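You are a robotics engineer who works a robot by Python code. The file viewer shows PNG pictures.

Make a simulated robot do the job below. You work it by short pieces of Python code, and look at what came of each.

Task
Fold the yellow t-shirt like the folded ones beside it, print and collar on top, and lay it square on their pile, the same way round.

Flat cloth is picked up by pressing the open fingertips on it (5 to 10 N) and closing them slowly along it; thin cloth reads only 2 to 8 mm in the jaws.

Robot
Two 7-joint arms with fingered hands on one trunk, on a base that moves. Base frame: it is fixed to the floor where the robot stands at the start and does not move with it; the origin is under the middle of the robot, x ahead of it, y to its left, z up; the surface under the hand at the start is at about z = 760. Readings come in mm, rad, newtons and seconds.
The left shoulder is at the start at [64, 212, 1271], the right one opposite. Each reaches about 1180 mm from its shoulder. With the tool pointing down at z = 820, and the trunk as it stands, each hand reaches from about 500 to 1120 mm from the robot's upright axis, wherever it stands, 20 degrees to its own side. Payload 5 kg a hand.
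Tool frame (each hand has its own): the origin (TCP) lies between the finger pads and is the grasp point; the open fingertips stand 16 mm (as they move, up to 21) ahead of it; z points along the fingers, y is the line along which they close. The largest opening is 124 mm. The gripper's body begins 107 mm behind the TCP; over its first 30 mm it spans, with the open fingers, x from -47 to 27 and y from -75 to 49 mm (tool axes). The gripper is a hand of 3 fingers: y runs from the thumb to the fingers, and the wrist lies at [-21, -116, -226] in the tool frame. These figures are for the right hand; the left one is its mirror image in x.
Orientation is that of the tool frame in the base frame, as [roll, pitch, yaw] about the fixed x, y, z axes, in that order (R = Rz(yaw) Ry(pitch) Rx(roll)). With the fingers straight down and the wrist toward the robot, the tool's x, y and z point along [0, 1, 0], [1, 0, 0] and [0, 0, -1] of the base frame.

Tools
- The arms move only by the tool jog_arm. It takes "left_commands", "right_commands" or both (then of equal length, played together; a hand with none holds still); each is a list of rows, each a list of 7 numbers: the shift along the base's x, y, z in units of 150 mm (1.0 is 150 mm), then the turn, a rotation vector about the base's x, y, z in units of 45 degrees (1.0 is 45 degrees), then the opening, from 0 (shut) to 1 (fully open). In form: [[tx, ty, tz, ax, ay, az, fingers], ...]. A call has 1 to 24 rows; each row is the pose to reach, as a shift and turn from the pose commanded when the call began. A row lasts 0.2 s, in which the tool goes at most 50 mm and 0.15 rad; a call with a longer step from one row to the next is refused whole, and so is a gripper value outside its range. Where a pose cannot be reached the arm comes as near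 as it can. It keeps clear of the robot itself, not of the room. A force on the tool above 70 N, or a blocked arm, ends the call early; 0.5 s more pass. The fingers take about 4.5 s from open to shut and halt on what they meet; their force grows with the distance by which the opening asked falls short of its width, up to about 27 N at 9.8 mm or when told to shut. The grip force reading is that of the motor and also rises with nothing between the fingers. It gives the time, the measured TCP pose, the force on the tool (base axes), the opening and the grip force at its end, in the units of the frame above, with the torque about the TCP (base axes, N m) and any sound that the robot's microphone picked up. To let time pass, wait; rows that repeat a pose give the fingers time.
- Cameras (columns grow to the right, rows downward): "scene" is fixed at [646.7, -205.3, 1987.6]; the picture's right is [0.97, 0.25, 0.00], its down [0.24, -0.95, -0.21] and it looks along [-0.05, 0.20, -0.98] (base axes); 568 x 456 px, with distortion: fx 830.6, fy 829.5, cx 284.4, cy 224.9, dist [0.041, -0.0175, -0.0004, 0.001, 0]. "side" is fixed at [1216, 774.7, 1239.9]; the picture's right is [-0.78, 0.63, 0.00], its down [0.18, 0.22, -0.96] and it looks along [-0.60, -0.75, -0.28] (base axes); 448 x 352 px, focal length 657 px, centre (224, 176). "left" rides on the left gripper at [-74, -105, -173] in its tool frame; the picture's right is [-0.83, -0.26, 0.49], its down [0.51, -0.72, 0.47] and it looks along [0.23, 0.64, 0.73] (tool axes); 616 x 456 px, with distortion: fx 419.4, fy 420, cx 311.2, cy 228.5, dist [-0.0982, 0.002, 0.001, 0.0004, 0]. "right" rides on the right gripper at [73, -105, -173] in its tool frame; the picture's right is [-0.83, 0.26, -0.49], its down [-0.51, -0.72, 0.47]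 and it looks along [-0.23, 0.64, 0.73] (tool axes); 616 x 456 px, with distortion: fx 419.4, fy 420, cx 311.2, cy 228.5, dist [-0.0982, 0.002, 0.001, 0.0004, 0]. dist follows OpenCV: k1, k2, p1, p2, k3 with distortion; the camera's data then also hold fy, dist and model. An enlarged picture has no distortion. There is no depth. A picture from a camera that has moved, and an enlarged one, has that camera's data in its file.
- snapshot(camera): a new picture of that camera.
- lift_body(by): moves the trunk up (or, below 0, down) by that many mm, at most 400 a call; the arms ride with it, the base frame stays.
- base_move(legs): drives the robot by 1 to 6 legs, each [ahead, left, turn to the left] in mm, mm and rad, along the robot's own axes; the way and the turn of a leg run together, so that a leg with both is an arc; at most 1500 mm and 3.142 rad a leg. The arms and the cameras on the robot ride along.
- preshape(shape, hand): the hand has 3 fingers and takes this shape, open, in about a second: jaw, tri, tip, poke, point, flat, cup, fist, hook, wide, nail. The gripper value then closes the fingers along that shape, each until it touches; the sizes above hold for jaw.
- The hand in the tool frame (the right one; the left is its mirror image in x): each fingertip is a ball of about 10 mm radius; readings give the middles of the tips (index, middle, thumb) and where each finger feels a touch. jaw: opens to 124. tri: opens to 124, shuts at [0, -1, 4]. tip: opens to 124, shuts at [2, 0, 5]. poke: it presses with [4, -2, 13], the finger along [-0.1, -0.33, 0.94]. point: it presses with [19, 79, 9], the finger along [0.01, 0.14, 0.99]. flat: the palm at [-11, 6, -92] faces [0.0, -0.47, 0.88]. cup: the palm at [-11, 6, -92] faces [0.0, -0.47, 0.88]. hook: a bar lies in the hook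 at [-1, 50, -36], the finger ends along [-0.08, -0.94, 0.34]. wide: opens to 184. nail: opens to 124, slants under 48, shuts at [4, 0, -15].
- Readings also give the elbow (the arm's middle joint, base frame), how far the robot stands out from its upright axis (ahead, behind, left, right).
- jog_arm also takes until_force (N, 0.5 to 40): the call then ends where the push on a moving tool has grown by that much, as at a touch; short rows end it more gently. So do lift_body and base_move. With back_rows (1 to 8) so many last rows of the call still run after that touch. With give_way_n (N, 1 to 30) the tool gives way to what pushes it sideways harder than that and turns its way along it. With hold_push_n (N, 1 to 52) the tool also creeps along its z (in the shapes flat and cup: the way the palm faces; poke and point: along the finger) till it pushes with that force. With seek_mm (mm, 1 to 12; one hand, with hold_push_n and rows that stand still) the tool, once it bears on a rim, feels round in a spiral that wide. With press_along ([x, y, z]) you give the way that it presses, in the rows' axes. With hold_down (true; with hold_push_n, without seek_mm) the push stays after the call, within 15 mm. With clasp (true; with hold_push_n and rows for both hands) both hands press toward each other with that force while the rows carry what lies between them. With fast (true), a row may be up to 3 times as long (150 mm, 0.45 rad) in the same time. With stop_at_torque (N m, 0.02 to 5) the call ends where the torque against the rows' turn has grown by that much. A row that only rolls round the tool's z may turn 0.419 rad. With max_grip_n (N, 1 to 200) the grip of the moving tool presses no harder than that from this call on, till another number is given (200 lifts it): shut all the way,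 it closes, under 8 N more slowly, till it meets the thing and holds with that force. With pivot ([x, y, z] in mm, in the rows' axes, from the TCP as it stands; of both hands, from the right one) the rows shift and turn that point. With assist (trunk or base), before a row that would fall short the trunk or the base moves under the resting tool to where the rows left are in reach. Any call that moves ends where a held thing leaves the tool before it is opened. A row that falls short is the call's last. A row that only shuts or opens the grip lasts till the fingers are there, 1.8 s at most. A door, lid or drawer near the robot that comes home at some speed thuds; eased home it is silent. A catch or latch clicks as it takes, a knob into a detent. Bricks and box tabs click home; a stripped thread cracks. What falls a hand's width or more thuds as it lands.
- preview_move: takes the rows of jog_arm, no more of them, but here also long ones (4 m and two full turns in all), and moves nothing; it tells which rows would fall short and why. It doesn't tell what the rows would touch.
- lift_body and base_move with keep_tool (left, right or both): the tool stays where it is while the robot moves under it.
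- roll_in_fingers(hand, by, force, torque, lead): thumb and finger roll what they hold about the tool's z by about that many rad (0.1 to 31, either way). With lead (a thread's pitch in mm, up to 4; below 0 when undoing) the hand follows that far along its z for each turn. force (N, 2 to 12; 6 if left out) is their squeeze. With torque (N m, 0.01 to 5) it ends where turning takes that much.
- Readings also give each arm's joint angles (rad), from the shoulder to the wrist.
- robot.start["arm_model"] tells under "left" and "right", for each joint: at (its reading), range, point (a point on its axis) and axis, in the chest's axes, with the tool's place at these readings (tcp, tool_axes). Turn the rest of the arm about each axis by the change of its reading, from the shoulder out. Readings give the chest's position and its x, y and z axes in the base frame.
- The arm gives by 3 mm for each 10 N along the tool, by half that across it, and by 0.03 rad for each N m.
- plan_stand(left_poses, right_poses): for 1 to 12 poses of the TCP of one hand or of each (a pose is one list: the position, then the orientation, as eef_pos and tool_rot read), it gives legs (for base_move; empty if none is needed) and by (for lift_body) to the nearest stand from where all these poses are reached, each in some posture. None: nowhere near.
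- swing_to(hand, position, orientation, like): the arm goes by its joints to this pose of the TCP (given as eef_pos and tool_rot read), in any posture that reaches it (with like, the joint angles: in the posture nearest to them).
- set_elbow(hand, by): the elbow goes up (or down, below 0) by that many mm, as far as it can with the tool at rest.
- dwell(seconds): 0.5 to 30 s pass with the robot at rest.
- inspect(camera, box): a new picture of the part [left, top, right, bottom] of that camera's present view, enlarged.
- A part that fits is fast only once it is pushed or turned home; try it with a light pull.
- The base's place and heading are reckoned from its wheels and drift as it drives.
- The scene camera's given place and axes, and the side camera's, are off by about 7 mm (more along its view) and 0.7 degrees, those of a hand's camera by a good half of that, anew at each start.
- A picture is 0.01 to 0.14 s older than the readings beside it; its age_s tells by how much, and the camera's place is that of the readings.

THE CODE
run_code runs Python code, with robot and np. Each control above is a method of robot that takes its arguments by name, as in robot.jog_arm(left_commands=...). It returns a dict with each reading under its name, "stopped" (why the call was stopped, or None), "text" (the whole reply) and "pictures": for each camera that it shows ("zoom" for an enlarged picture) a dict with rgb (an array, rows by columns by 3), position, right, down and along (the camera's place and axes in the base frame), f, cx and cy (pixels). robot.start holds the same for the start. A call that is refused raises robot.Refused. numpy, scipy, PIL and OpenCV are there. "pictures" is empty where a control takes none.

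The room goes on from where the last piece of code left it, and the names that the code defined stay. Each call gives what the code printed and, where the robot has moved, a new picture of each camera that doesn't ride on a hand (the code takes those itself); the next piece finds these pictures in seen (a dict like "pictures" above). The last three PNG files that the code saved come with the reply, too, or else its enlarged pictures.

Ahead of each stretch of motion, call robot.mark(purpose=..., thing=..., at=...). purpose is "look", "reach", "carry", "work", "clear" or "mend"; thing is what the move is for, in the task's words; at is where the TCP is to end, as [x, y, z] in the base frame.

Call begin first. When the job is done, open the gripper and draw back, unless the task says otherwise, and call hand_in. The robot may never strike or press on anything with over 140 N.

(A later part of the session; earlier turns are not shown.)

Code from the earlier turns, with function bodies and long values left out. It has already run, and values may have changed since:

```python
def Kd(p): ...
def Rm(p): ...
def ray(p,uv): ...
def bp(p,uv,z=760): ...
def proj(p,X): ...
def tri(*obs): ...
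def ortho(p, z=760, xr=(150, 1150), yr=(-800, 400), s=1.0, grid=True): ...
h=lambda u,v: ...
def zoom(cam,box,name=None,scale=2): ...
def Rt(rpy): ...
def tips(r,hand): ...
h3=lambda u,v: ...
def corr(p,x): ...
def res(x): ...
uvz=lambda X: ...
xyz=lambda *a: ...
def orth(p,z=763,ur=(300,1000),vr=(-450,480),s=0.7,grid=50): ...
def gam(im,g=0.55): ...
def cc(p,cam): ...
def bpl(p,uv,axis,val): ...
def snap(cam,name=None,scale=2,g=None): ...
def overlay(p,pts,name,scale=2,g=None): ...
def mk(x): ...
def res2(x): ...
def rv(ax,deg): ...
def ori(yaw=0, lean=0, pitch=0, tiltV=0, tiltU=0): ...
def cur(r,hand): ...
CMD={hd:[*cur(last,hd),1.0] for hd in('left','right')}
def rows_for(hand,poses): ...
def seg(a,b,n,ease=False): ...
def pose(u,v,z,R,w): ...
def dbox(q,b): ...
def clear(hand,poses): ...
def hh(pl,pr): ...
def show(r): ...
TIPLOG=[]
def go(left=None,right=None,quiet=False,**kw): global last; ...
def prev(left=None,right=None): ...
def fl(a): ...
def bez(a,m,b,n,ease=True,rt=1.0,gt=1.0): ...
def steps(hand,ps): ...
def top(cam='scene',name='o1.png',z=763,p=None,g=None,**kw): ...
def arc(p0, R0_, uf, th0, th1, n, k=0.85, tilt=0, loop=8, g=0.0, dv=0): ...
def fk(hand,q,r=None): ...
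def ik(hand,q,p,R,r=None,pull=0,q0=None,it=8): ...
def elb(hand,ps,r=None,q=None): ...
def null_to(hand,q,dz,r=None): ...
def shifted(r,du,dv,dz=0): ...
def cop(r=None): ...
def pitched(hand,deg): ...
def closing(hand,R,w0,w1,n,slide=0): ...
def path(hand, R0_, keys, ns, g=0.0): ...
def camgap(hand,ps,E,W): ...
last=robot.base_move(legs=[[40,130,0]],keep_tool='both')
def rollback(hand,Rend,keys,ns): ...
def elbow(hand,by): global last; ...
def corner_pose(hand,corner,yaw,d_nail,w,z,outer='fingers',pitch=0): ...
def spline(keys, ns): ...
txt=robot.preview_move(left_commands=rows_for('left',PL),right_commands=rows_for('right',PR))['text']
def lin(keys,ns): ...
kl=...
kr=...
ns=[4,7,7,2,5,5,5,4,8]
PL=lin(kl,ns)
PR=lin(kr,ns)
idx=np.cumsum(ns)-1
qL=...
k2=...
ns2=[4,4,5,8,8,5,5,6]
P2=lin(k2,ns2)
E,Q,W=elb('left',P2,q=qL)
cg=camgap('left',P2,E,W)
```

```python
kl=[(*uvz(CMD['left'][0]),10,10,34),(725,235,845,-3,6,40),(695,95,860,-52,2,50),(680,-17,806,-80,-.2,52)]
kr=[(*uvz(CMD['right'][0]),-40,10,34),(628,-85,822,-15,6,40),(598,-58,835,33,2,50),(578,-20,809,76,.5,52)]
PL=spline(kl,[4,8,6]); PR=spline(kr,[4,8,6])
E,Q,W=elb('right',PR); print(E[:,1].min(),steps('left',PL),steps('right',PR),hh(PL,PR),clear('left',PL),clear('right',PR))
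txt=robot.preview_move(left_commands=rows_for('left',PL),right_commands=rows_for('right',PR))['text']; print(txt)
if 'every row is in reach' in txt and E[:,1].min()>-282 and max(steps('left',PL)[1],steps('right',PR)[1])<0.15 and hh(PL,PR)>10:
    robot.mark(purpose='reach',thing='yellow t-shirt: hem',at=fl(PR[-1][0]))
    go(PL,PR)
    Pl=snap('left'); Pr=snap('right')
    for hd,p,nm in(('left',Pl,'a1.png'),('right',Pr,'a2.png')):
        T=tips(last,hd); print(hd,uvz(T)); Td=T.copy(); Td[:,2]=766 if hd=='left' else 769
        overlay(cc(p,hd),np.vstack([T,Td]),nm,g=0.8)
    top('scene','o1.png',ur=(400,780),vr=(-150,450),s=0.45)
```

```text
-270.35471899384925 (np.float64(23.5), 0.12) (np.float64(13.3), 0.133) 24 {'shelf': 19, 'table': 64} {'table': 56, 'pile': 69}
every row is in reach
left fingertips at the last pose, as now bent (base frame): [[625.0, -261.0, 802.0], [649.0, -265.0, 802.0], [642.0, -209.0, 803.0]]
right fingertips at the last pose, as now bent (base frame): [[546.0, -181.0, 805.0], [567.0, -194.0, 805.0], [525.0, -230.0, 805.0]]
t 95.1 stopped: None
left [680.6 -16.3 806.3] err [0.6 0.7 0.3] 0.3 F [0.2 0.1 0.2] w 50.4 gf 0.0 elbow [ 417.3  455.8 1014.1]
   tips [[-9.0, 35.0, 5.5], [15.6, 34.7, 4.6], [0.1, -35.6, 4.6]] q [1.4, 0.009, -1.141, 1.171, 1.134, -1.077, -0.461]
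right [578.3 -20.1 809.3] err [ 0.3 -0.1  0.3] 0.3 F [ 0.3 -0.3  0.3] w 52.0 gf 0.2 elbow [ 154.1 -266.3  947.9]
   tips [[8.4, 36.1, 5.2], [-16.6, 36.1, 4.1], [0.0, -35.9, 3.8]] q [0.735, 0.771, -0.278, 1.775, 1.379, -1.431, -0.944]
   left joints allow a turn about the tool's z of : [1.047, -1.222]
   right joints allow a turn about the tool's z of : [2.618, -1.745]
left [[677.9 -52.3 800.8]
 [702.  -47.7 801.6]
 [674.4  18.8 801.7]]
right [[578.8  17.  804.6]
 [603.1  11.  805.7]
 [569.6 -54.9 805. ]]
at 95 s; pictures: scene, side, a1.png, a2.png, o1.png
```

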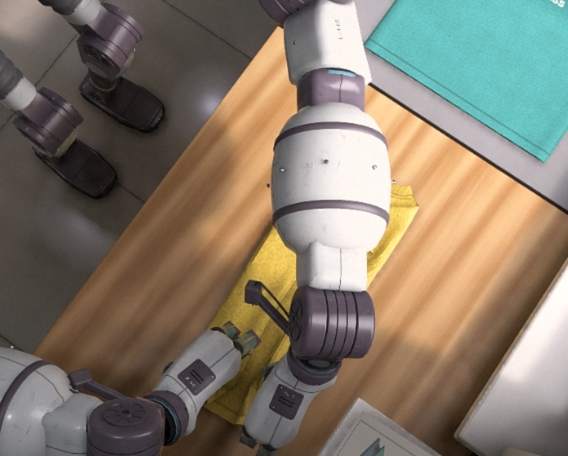

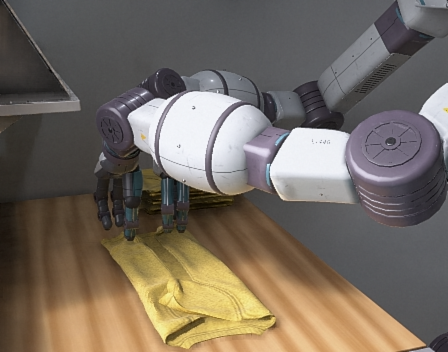

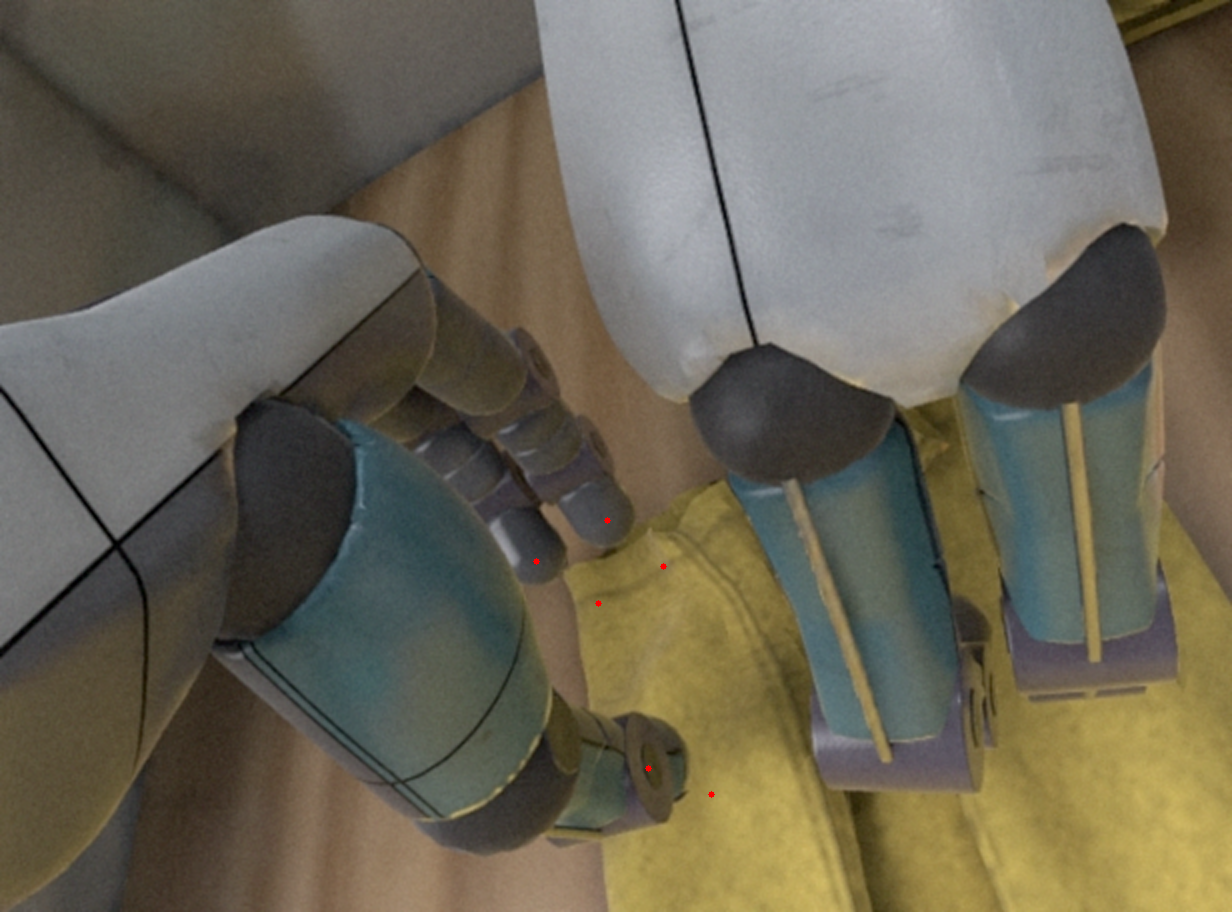

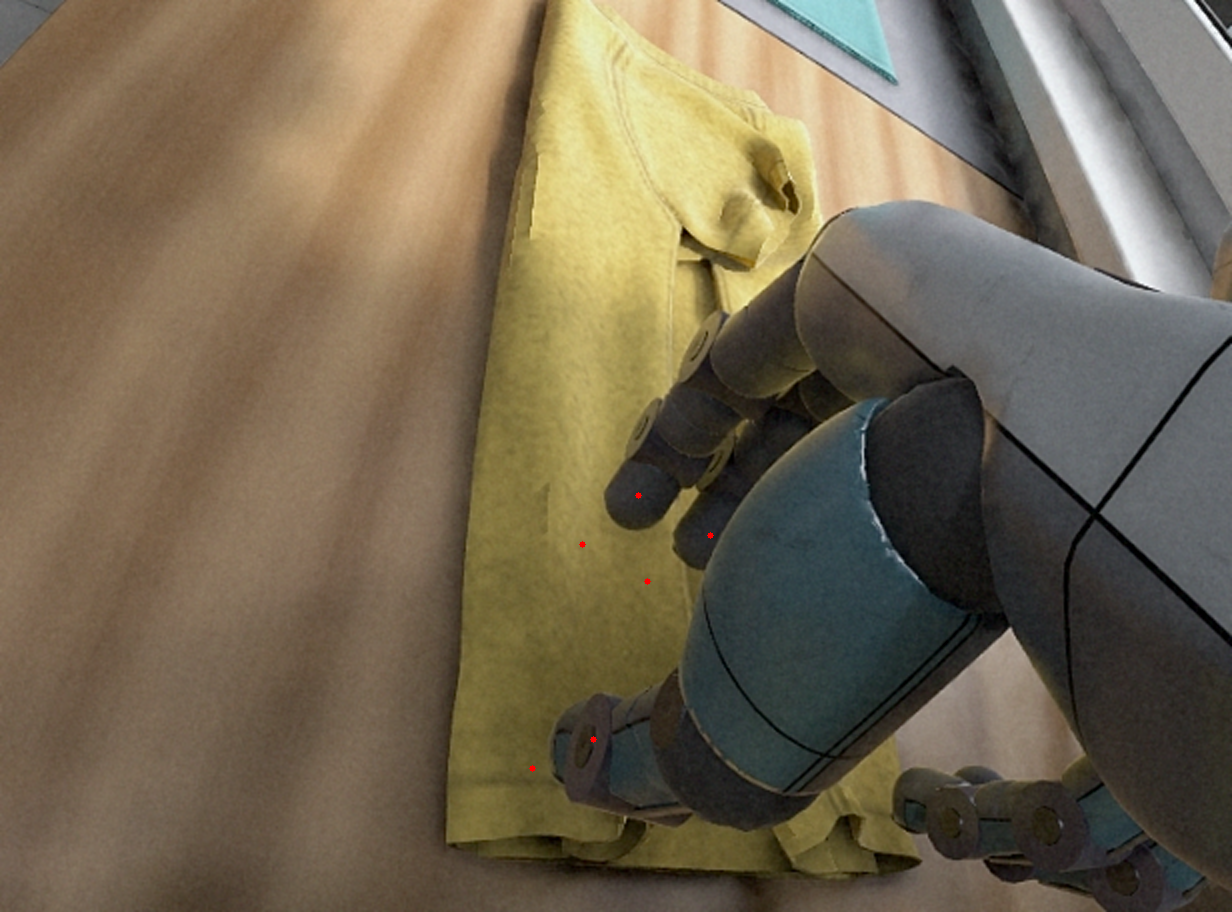

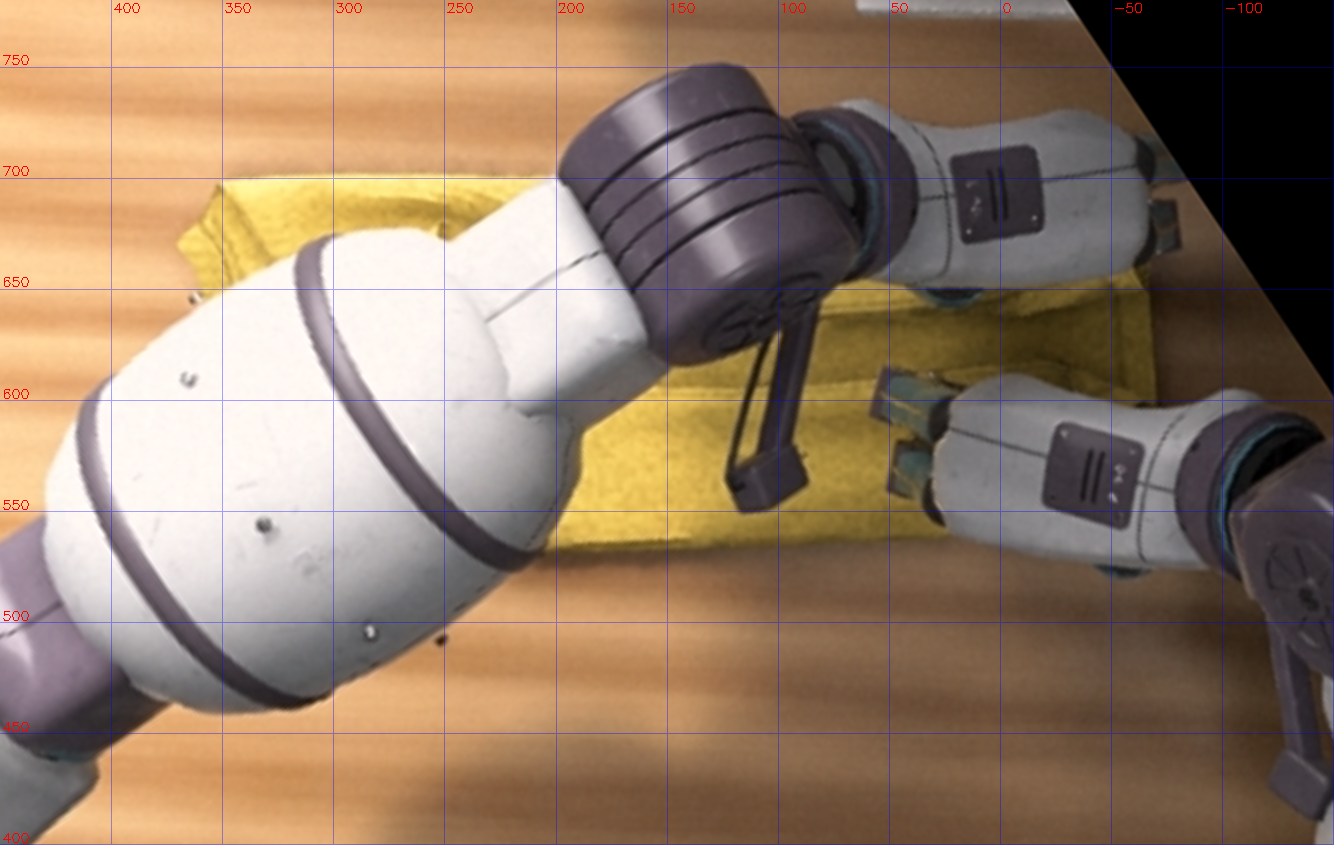

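```python
Zz=zoom('side',[130,250,290,352],'z1.png'); Zr=zoom('right',[290,20,430,160],'z2.png',1)
q=cc(Pr,'right'); print('hem',bpl(q,h(447,843),2,770),bpl(q,h(600,838),2,772),bpl(q,h(700,872),2,765),bpl(q,h(920,863),2,765))
q=cc(Pl,'left'); print('hem',bpl(q,h(565,568),2,768),bpl(q,h(725,480),2,768))
```

```text
hem [548.7 -77.3 770. ] [590.2 -70.6 772. ] [627.2 -74.6 765. ] [718.5 -63.1 765. ]
hem [712.2 -63.5 768. ] [651.4 -72.6 768. ]
at 95 s; pictures: z1.png, z2.png
```

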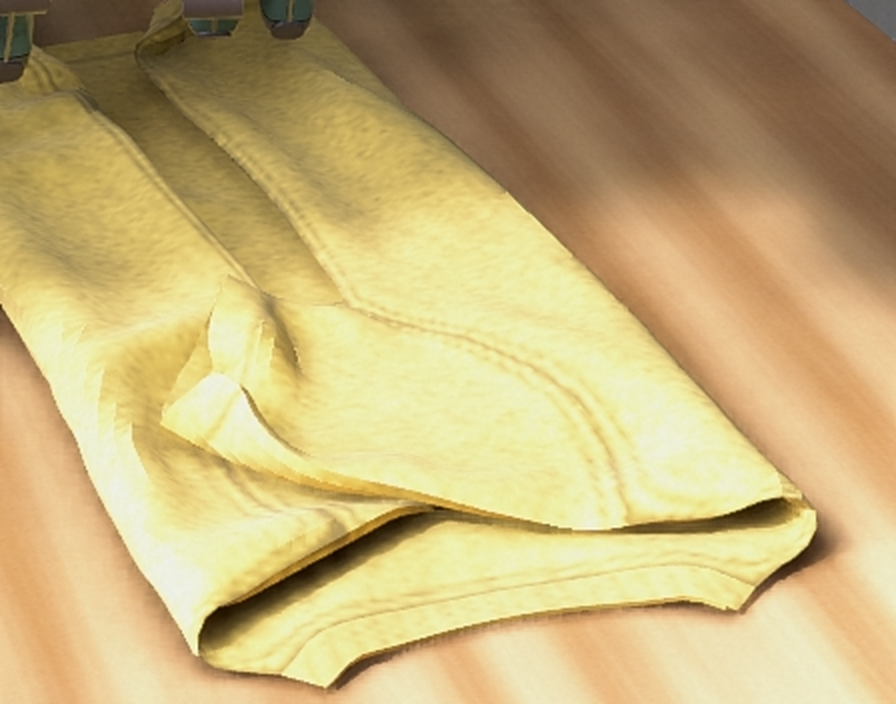

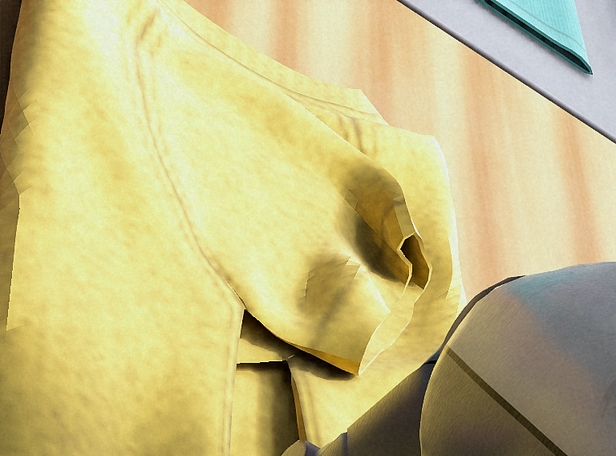

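```python
TQ0={hd:(np.array(last[hd+'_wrist_force']),np.array(last[hd+'_wrist_torque'])) for hd in('left','right')}
RL,RR=CMD['left'][1],CMD['right'][1]
gl=pose(677,-19,784,RL,52); gr=pose(579,-24,787,RR,52)
go(seg(CMD['left'],gl,2)+[gl]*5,seg(CMD['right'],gr,2)+[gr]*5,hold_push_n=8); cop()
Pl=snap('left','l.png',g=0.8); Pr=snap('right','r.png',g=0.8)
```

```text
t 97.1 stopped: None
left [676.7 -18.  776.8] err [0. 0. 0.] 0.3 F [ 0.5 -0.2  8. ] w 51.0 gf 0.0 elbow [ 408.5  450.7 1001.9]
   tips [[-8.0, 35.2, 5.1], [15.6, 34.7, 4.6], [0.1, -36.7, 4.8]] q [1.368, -0.003, -1.147, 1.134, 1.122, -1.044, -0.49]
right [578.3 -23.9 780.2] err [0. 0. 0.] 0.3 F [0.2 0.1 9.2] w 50.4 gf 0.0 elbow [ 147.4 -262.2  941.1]
   tips [[8.8, 34.8, 5.8], [-14.6, 35.0, 5.3], [0.0, -35.9, 3.8]] q [0.712, 0.761, -0.288, 1.737, 1.361, -1.396, -0.988]
   left_mean force : [0.72, 0.23, 6.13]
   right_mean force : [-0.31, 0.06, 6.23]
   left joints allow a turn about the tool's z of : [0.873, -1.222]
   right joints allow a turn about the tool's z of : [2.443, -1.745]
left F tool [ 0.2  0.3 -7.8] centre of push x,y -5.3 -23.1
right F tool [ 0.2  0.4 -8.9] centre of push x,y -13.7 -6.8
at 97 s; pictures: scene, side, l.png, r.png
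```

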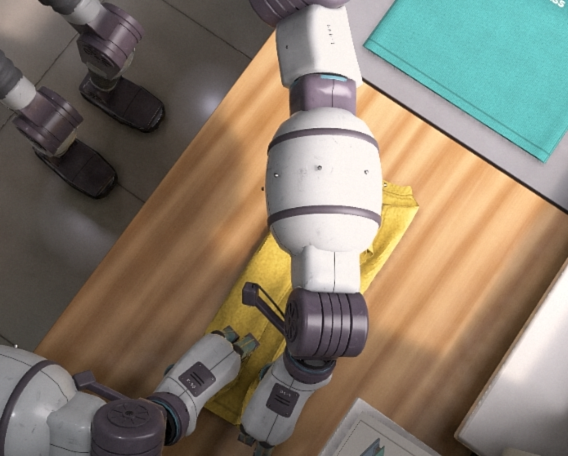

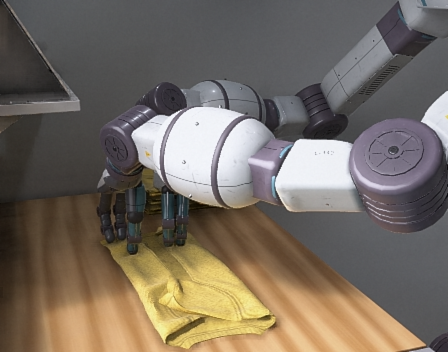

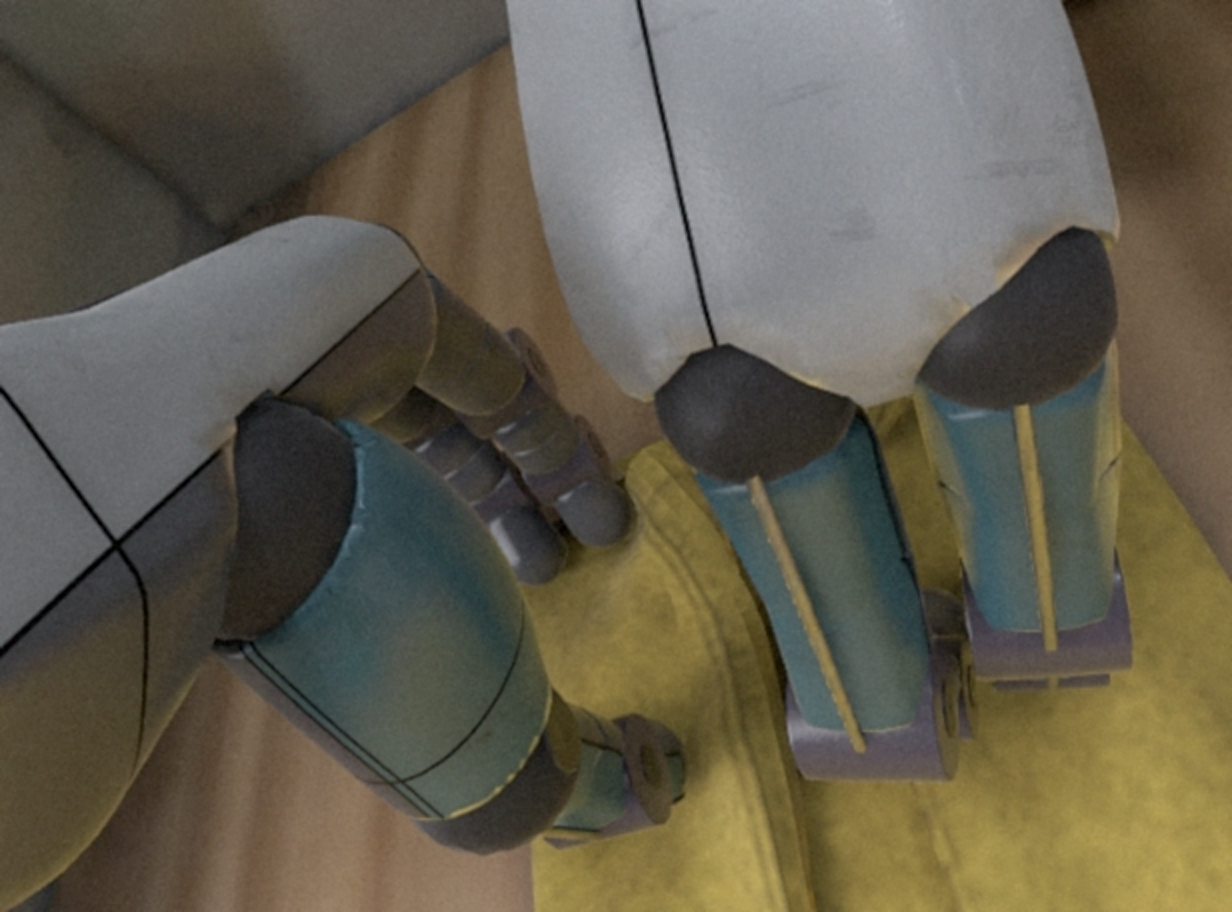

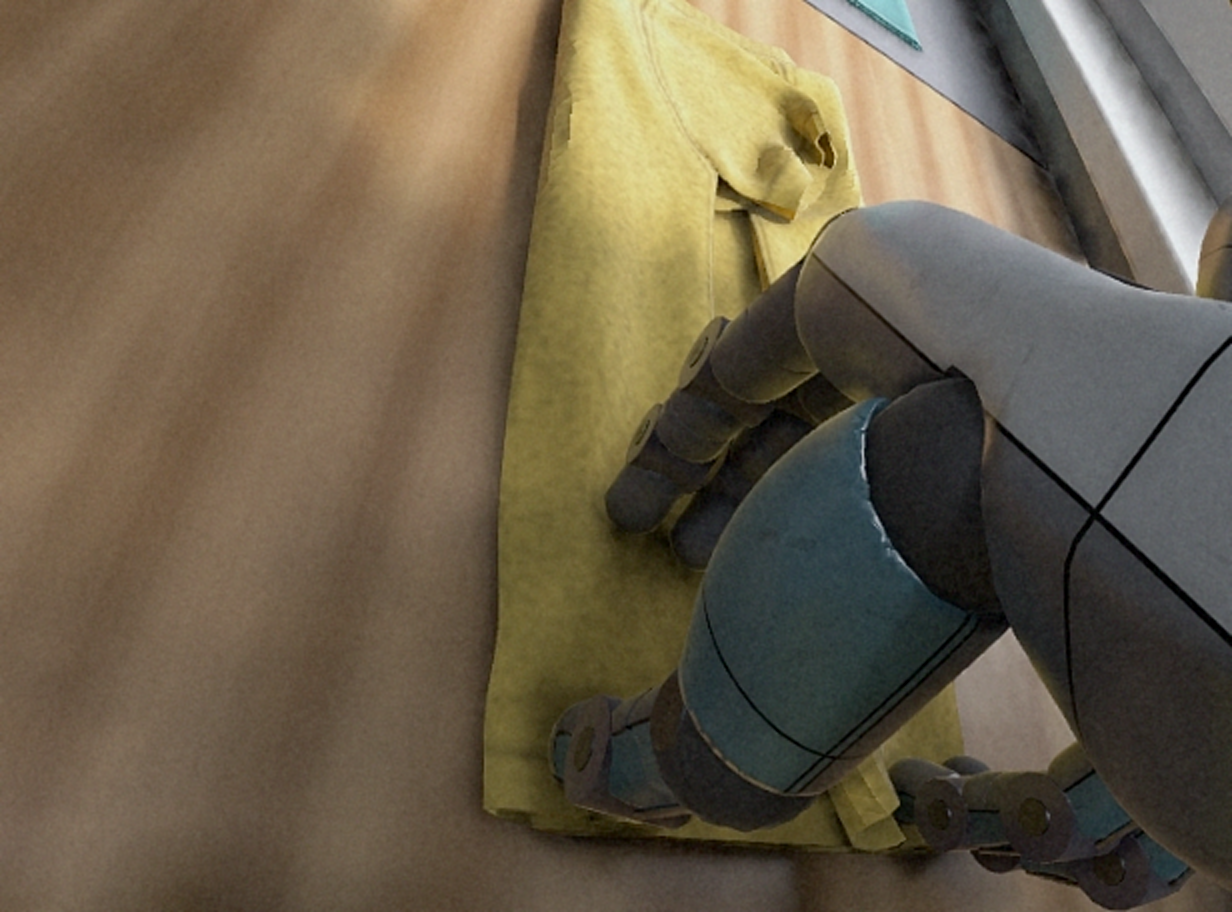

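```python
robot.mark(purpose='work',thing='yellow t-shirt: pinch up the hem',at=fl(xyz(584,-3,780)))
RL=pitched('left',-0.8); RR=pitched('right',-0.1)
pl=closing('left',RL,51,20,8,-1.35); pr=closing('right',RR,51,20,8,1.35)
go(pl,pr,hold_push_n=8); cop()
Pl=snap('left','l.png',g=0.8); Pr=snap('right','r.png',g=0.8); Zz=zoom('side',[90,200,210,294],'z1.png')
```

```text
t 99.2 stopped: None
left [672.9   1.  775.2] err [0. 0. 0.] 0.3 F [ 0.9 -2.   7.1] w 20.8 gf 5.9 elbow [407.  468.1 996.9]
   tips [[-7.8, 15.6, 3.2], [16.2, 17.5, 3.7], [-1.1, -11.8, 1.3]] q [1.36, 0.035, -1.148, 1.182, 1.115, -1.059, -0.48]
right [583.6  -4.2 779.1] err [0. 0. 0.] 0.4 F [-0.8 -2.1  9.4] w 17.2 gf 1.8 elbow [ 156.8 -252.6  936. ]
   tips [[7.8, 14.2, 4.8], [-15.6, 17.8, 3.6], [0.9, -15.8, 1.6]] q [0.733, 0.735, -0.314, 1.738, 1.333, -1.395, -0.962]
   left joints allow a turn about the tool's z of : [1.047, -1.222]
   right joints allow a turn about the tool's z of : [2.443, -1.571]
left F tool [ 0.4  2.1 -6.9] centre of push x,y -16.5 6.5
right F tool [ 0.6 -1.9 -9.1] centre of push x,y -8.4 4.1
at 99 s; pictures: scene, side, l.png, r.png, z1.png
```

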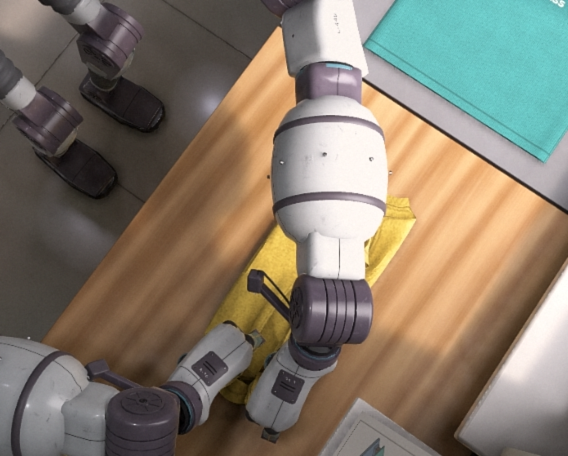

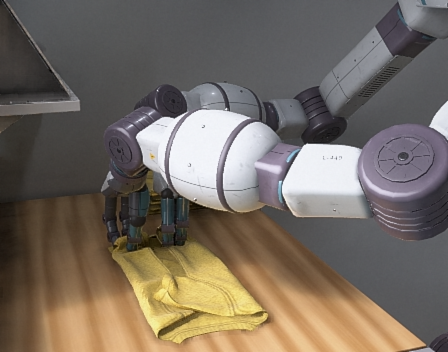

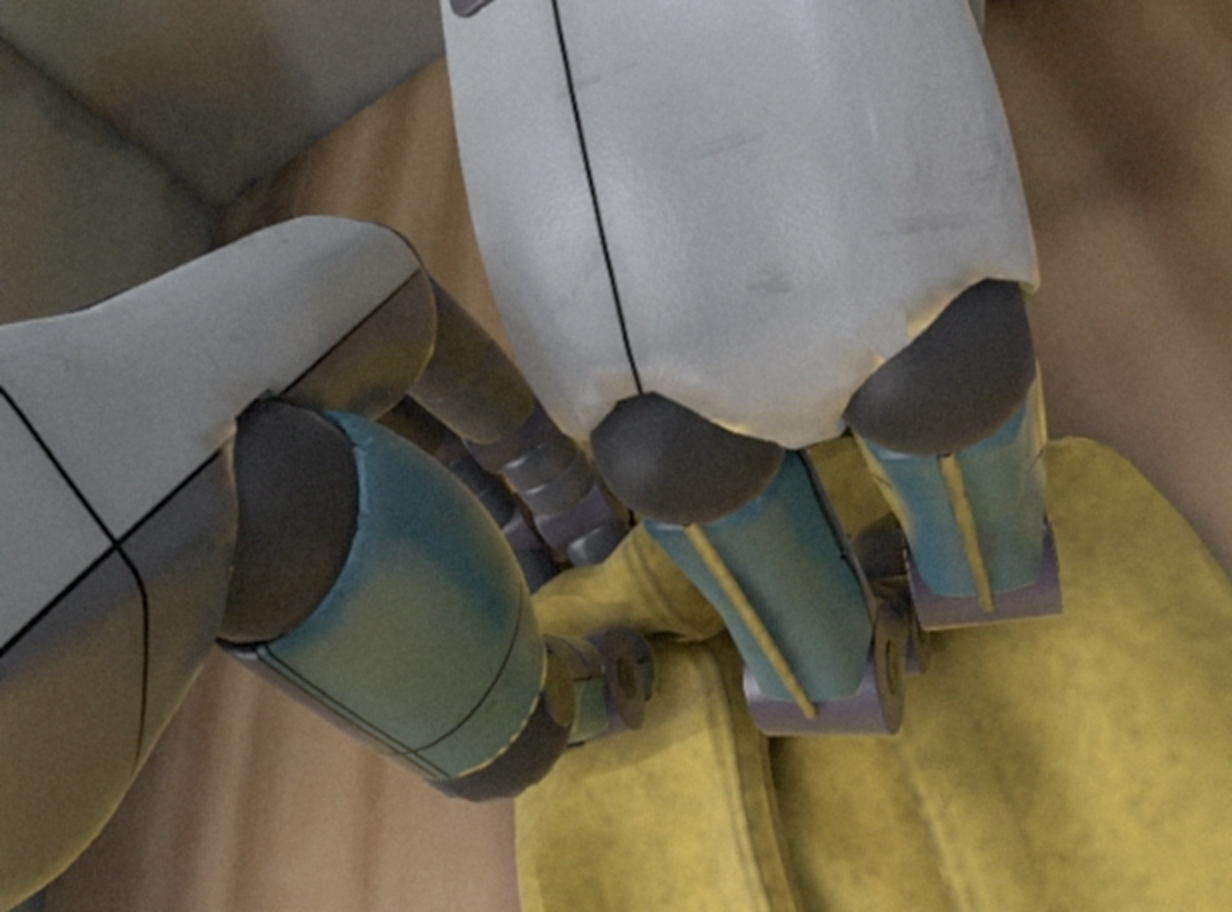

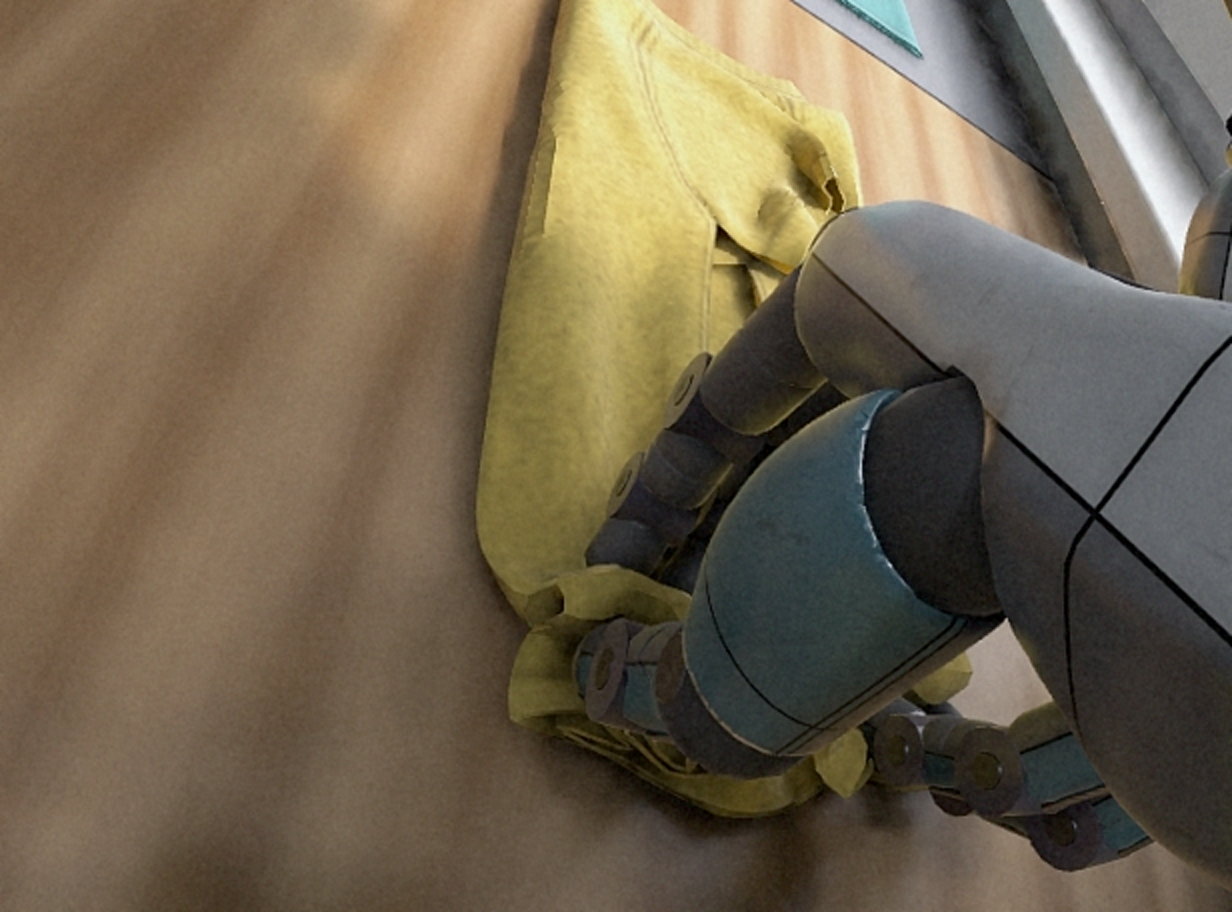

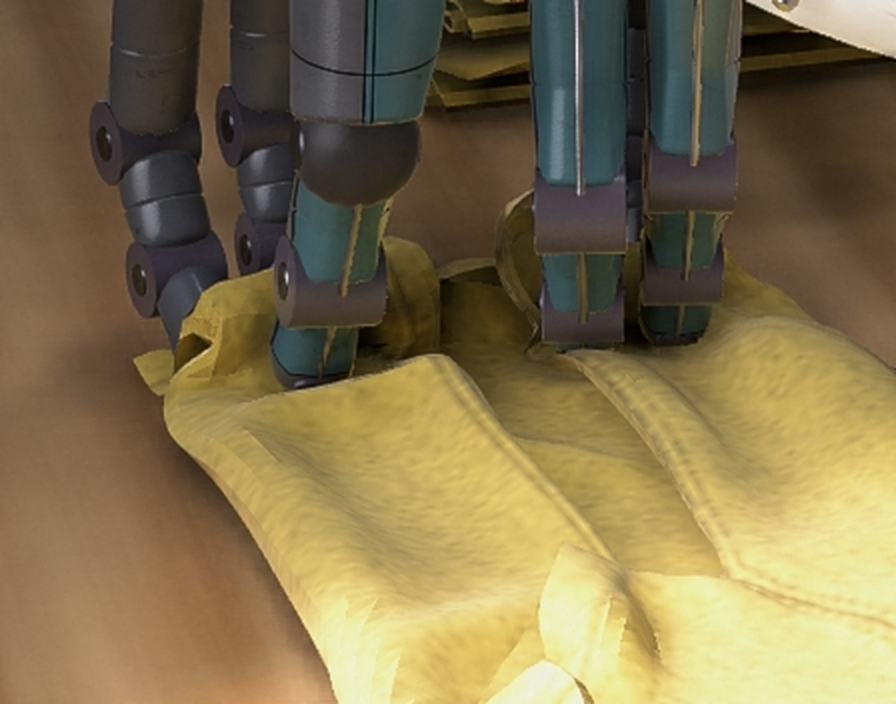

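```python
import inspect as _i
ps_=top('scene','o1.png',z=766,ur=(330,830),vr=(-400,450),s=1.4)
pd_=snap('side','o2.png',scale=3)
```

```text
at 99 s; pictures: o1.png, o2.png
```

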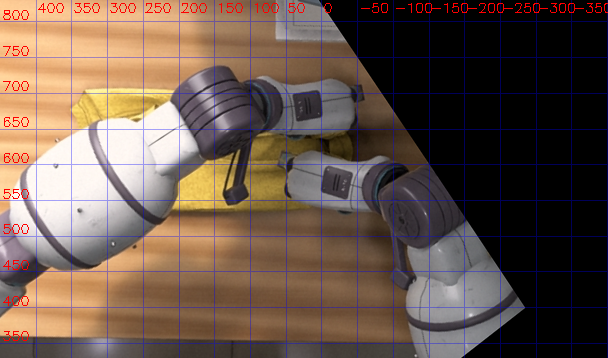

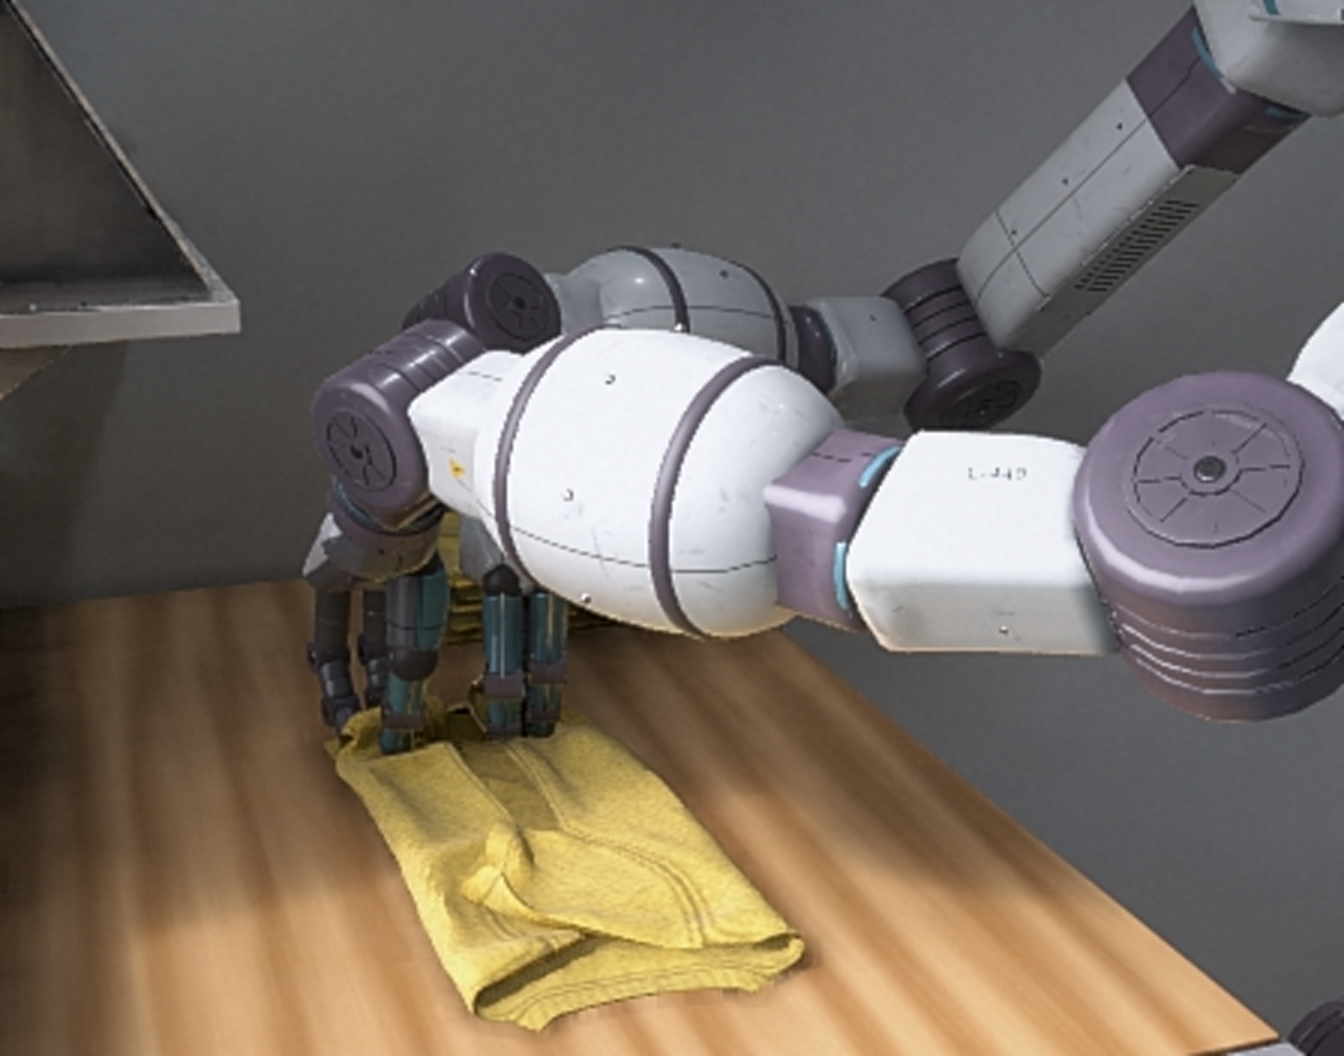

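```python
c=cc(pd_,'side')
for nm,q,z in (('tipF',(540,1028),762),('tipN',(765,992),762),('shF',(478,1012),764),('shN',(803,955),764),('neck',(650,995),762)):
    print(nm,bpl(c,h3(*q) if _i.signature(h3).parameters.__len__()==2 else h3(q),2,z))
robot.mark(purpose='work',thing='yellow t-shirt (pinch the hem)',at=[float(x) for x in CMD['left'][0]])
pl=closing('left',RL,20,0,4); pr=closing('right',RR,18,0,4)
pl+= [pl[-1]]*2; pr+=[pr[-1]]*2
r=go(pl,pr,hold_push_n=7)
for hd in ('left','right'): CMD[hd][0]=CMD[hd][0]-np.array([0,0,4.5])
snap('left','o1.png',g=0.7); snap('right','o2.png',g=0.7); zoom('side',(90,190,230,300),'o3.png')
```

```text
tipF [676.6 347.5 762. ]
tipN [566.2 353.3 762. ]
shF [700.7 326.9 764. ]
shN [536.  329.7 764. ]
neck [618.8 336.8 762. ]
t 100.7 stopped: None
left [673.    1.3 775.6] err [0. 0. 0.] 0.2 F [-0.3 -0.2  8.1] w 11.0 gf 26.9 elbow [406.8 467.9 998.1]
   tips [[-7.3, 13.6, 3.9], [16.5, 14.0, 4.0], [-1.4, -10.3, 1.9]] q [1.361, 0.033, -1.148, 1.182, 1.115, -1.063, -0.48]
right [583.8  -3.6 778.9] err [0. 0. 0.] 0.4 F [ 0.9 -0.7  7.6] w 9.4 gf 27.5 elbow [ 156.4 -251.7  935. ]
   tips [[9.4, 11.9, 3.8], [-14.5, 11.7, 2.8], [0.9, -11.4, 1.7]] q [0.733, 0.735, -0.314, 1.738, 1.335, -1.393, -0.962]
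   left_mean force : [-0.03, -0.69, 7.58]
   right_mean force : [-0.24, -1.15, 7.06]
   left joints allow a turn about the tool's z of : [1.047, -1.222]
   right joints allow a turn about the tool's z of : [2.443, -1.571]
at 101 s; pictures: scene, side, o1.png, o2.png, o3.png
```

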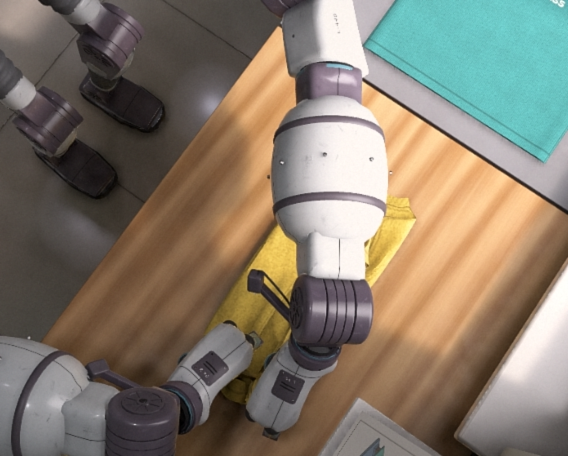

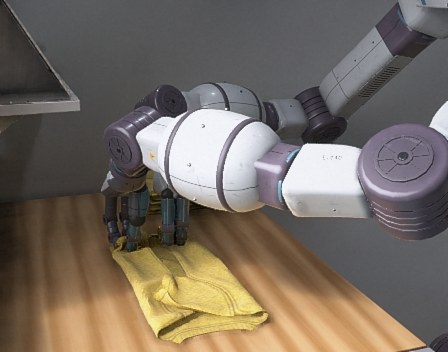

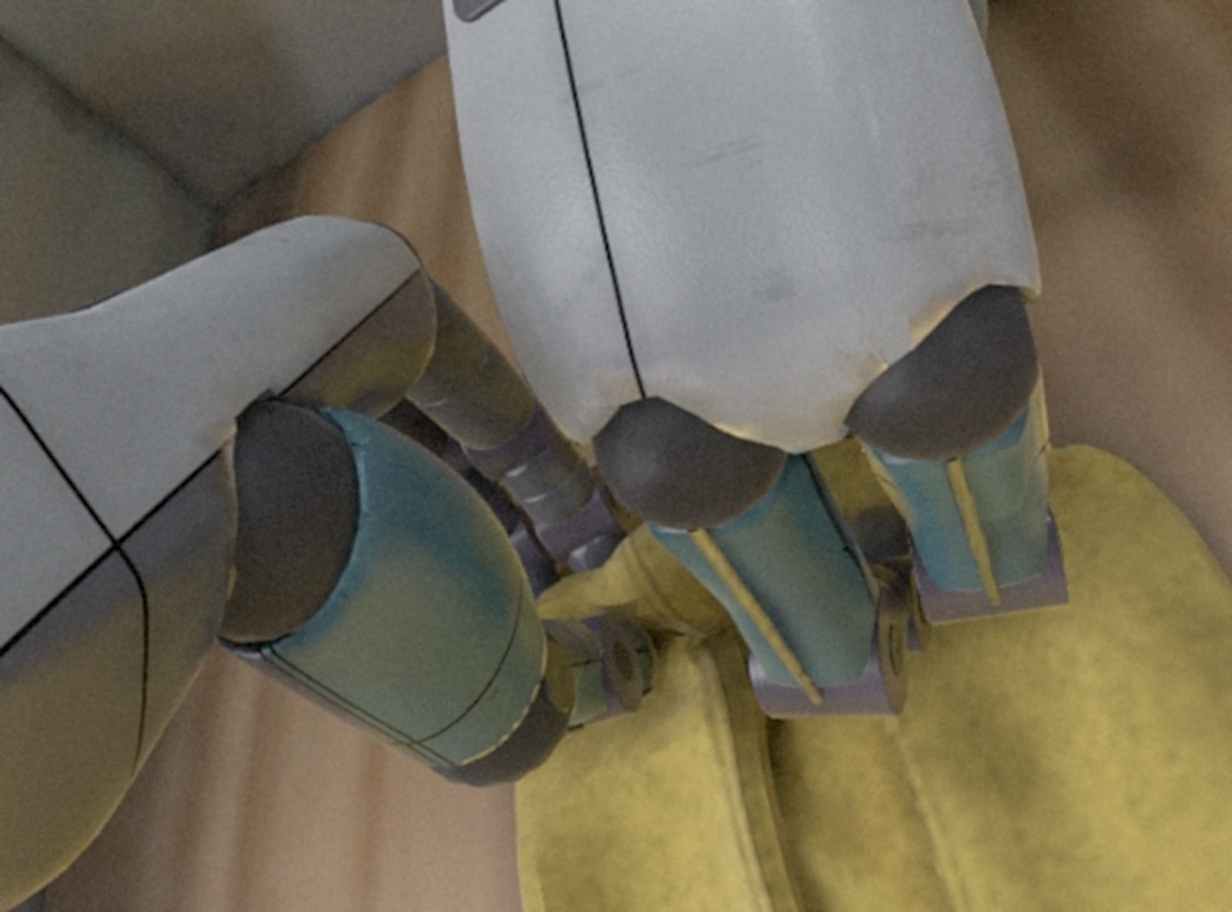

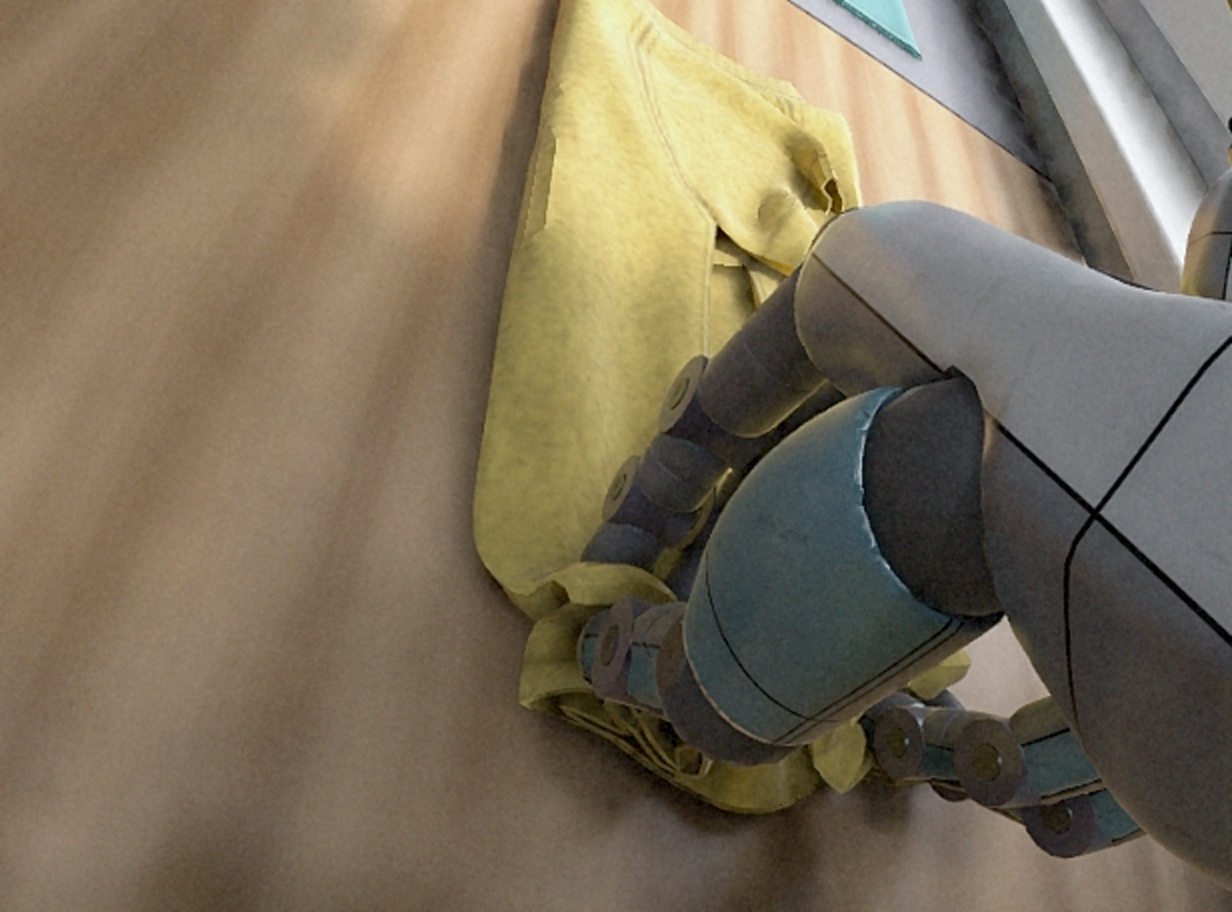

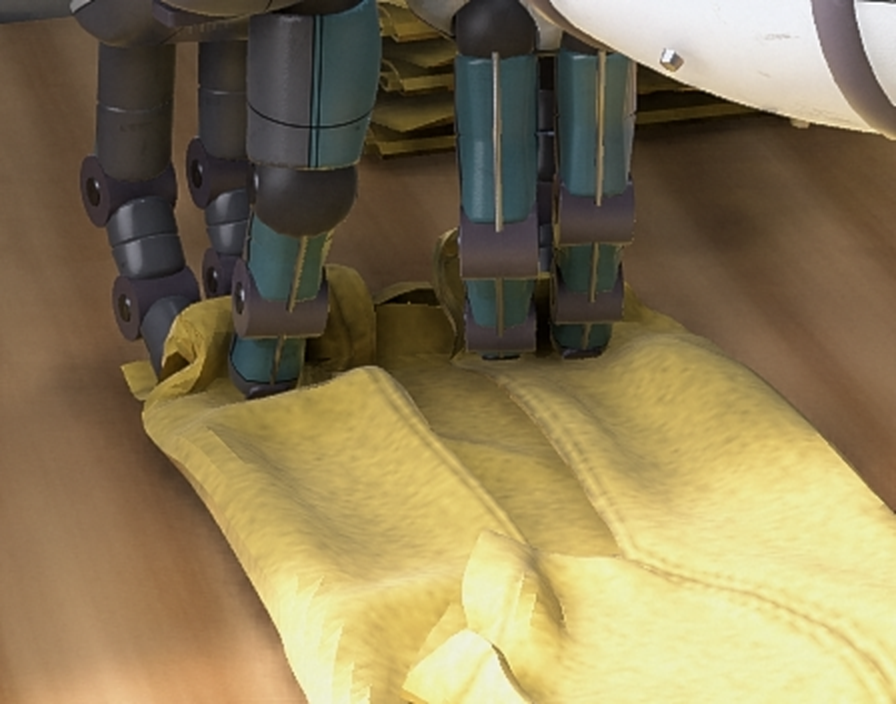

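```python
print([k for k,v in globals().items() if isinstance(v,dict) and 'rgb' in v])
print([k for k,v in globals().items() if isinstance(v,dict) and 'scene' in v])
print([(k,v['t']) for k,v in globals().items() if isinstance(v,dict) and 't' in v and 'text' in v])
print(TIPLOG[-12:])
pd_=snap('side'); c=cc(pd_,'side')
Z=zoom('side',(130,240,290,352),'o1.png',scale=1)
print(Z['rgb'].shape)
```

```text
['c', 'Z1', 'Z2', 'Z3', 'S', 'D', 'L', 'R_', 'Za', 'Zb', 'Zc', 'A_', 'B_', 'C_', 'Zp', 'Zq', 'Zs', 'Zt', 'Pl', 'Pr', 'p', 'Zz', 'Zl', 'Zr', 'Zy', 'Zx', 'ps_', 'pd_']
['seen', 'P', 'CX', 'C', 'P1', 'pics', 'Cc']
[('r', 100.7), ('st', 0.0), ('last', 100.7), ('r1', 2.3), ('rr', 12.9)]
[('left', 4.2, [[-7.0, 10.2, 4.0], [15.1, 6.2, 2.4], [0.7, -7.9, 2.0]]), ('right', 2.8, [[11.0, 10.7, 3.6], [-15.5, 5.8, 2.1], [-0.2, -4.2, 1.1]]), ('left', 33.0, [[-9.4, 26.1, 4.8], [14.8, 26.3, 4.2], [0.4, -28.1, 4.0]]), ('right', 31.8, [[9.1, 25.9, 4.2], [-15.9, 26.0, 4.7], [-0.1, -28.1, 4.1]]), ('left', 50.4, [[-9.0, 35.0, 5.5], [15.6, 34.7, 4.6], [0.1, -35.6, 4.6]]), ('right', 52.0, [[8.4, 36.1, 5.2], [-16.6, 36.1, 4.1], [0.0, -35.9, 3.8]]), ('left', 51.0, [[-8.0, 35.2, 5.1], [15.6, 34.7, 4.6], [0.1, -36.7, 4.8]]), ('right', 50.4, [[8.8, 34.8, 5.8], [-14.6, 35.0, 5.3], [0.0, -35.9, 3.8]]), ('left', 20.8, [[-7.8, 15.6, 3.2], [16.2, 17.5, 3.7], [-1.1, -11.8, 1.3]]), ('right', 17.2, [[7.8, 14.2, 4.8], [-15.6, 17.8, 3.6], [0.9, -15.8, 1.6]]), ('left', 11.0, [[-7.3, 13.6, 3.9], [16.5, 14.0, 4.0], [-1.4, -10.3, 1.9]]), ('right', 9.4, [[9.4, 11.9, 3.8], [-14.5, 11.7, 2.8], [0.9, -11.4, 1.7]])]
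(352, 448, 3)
at 101 s; pictures: o1.png
```

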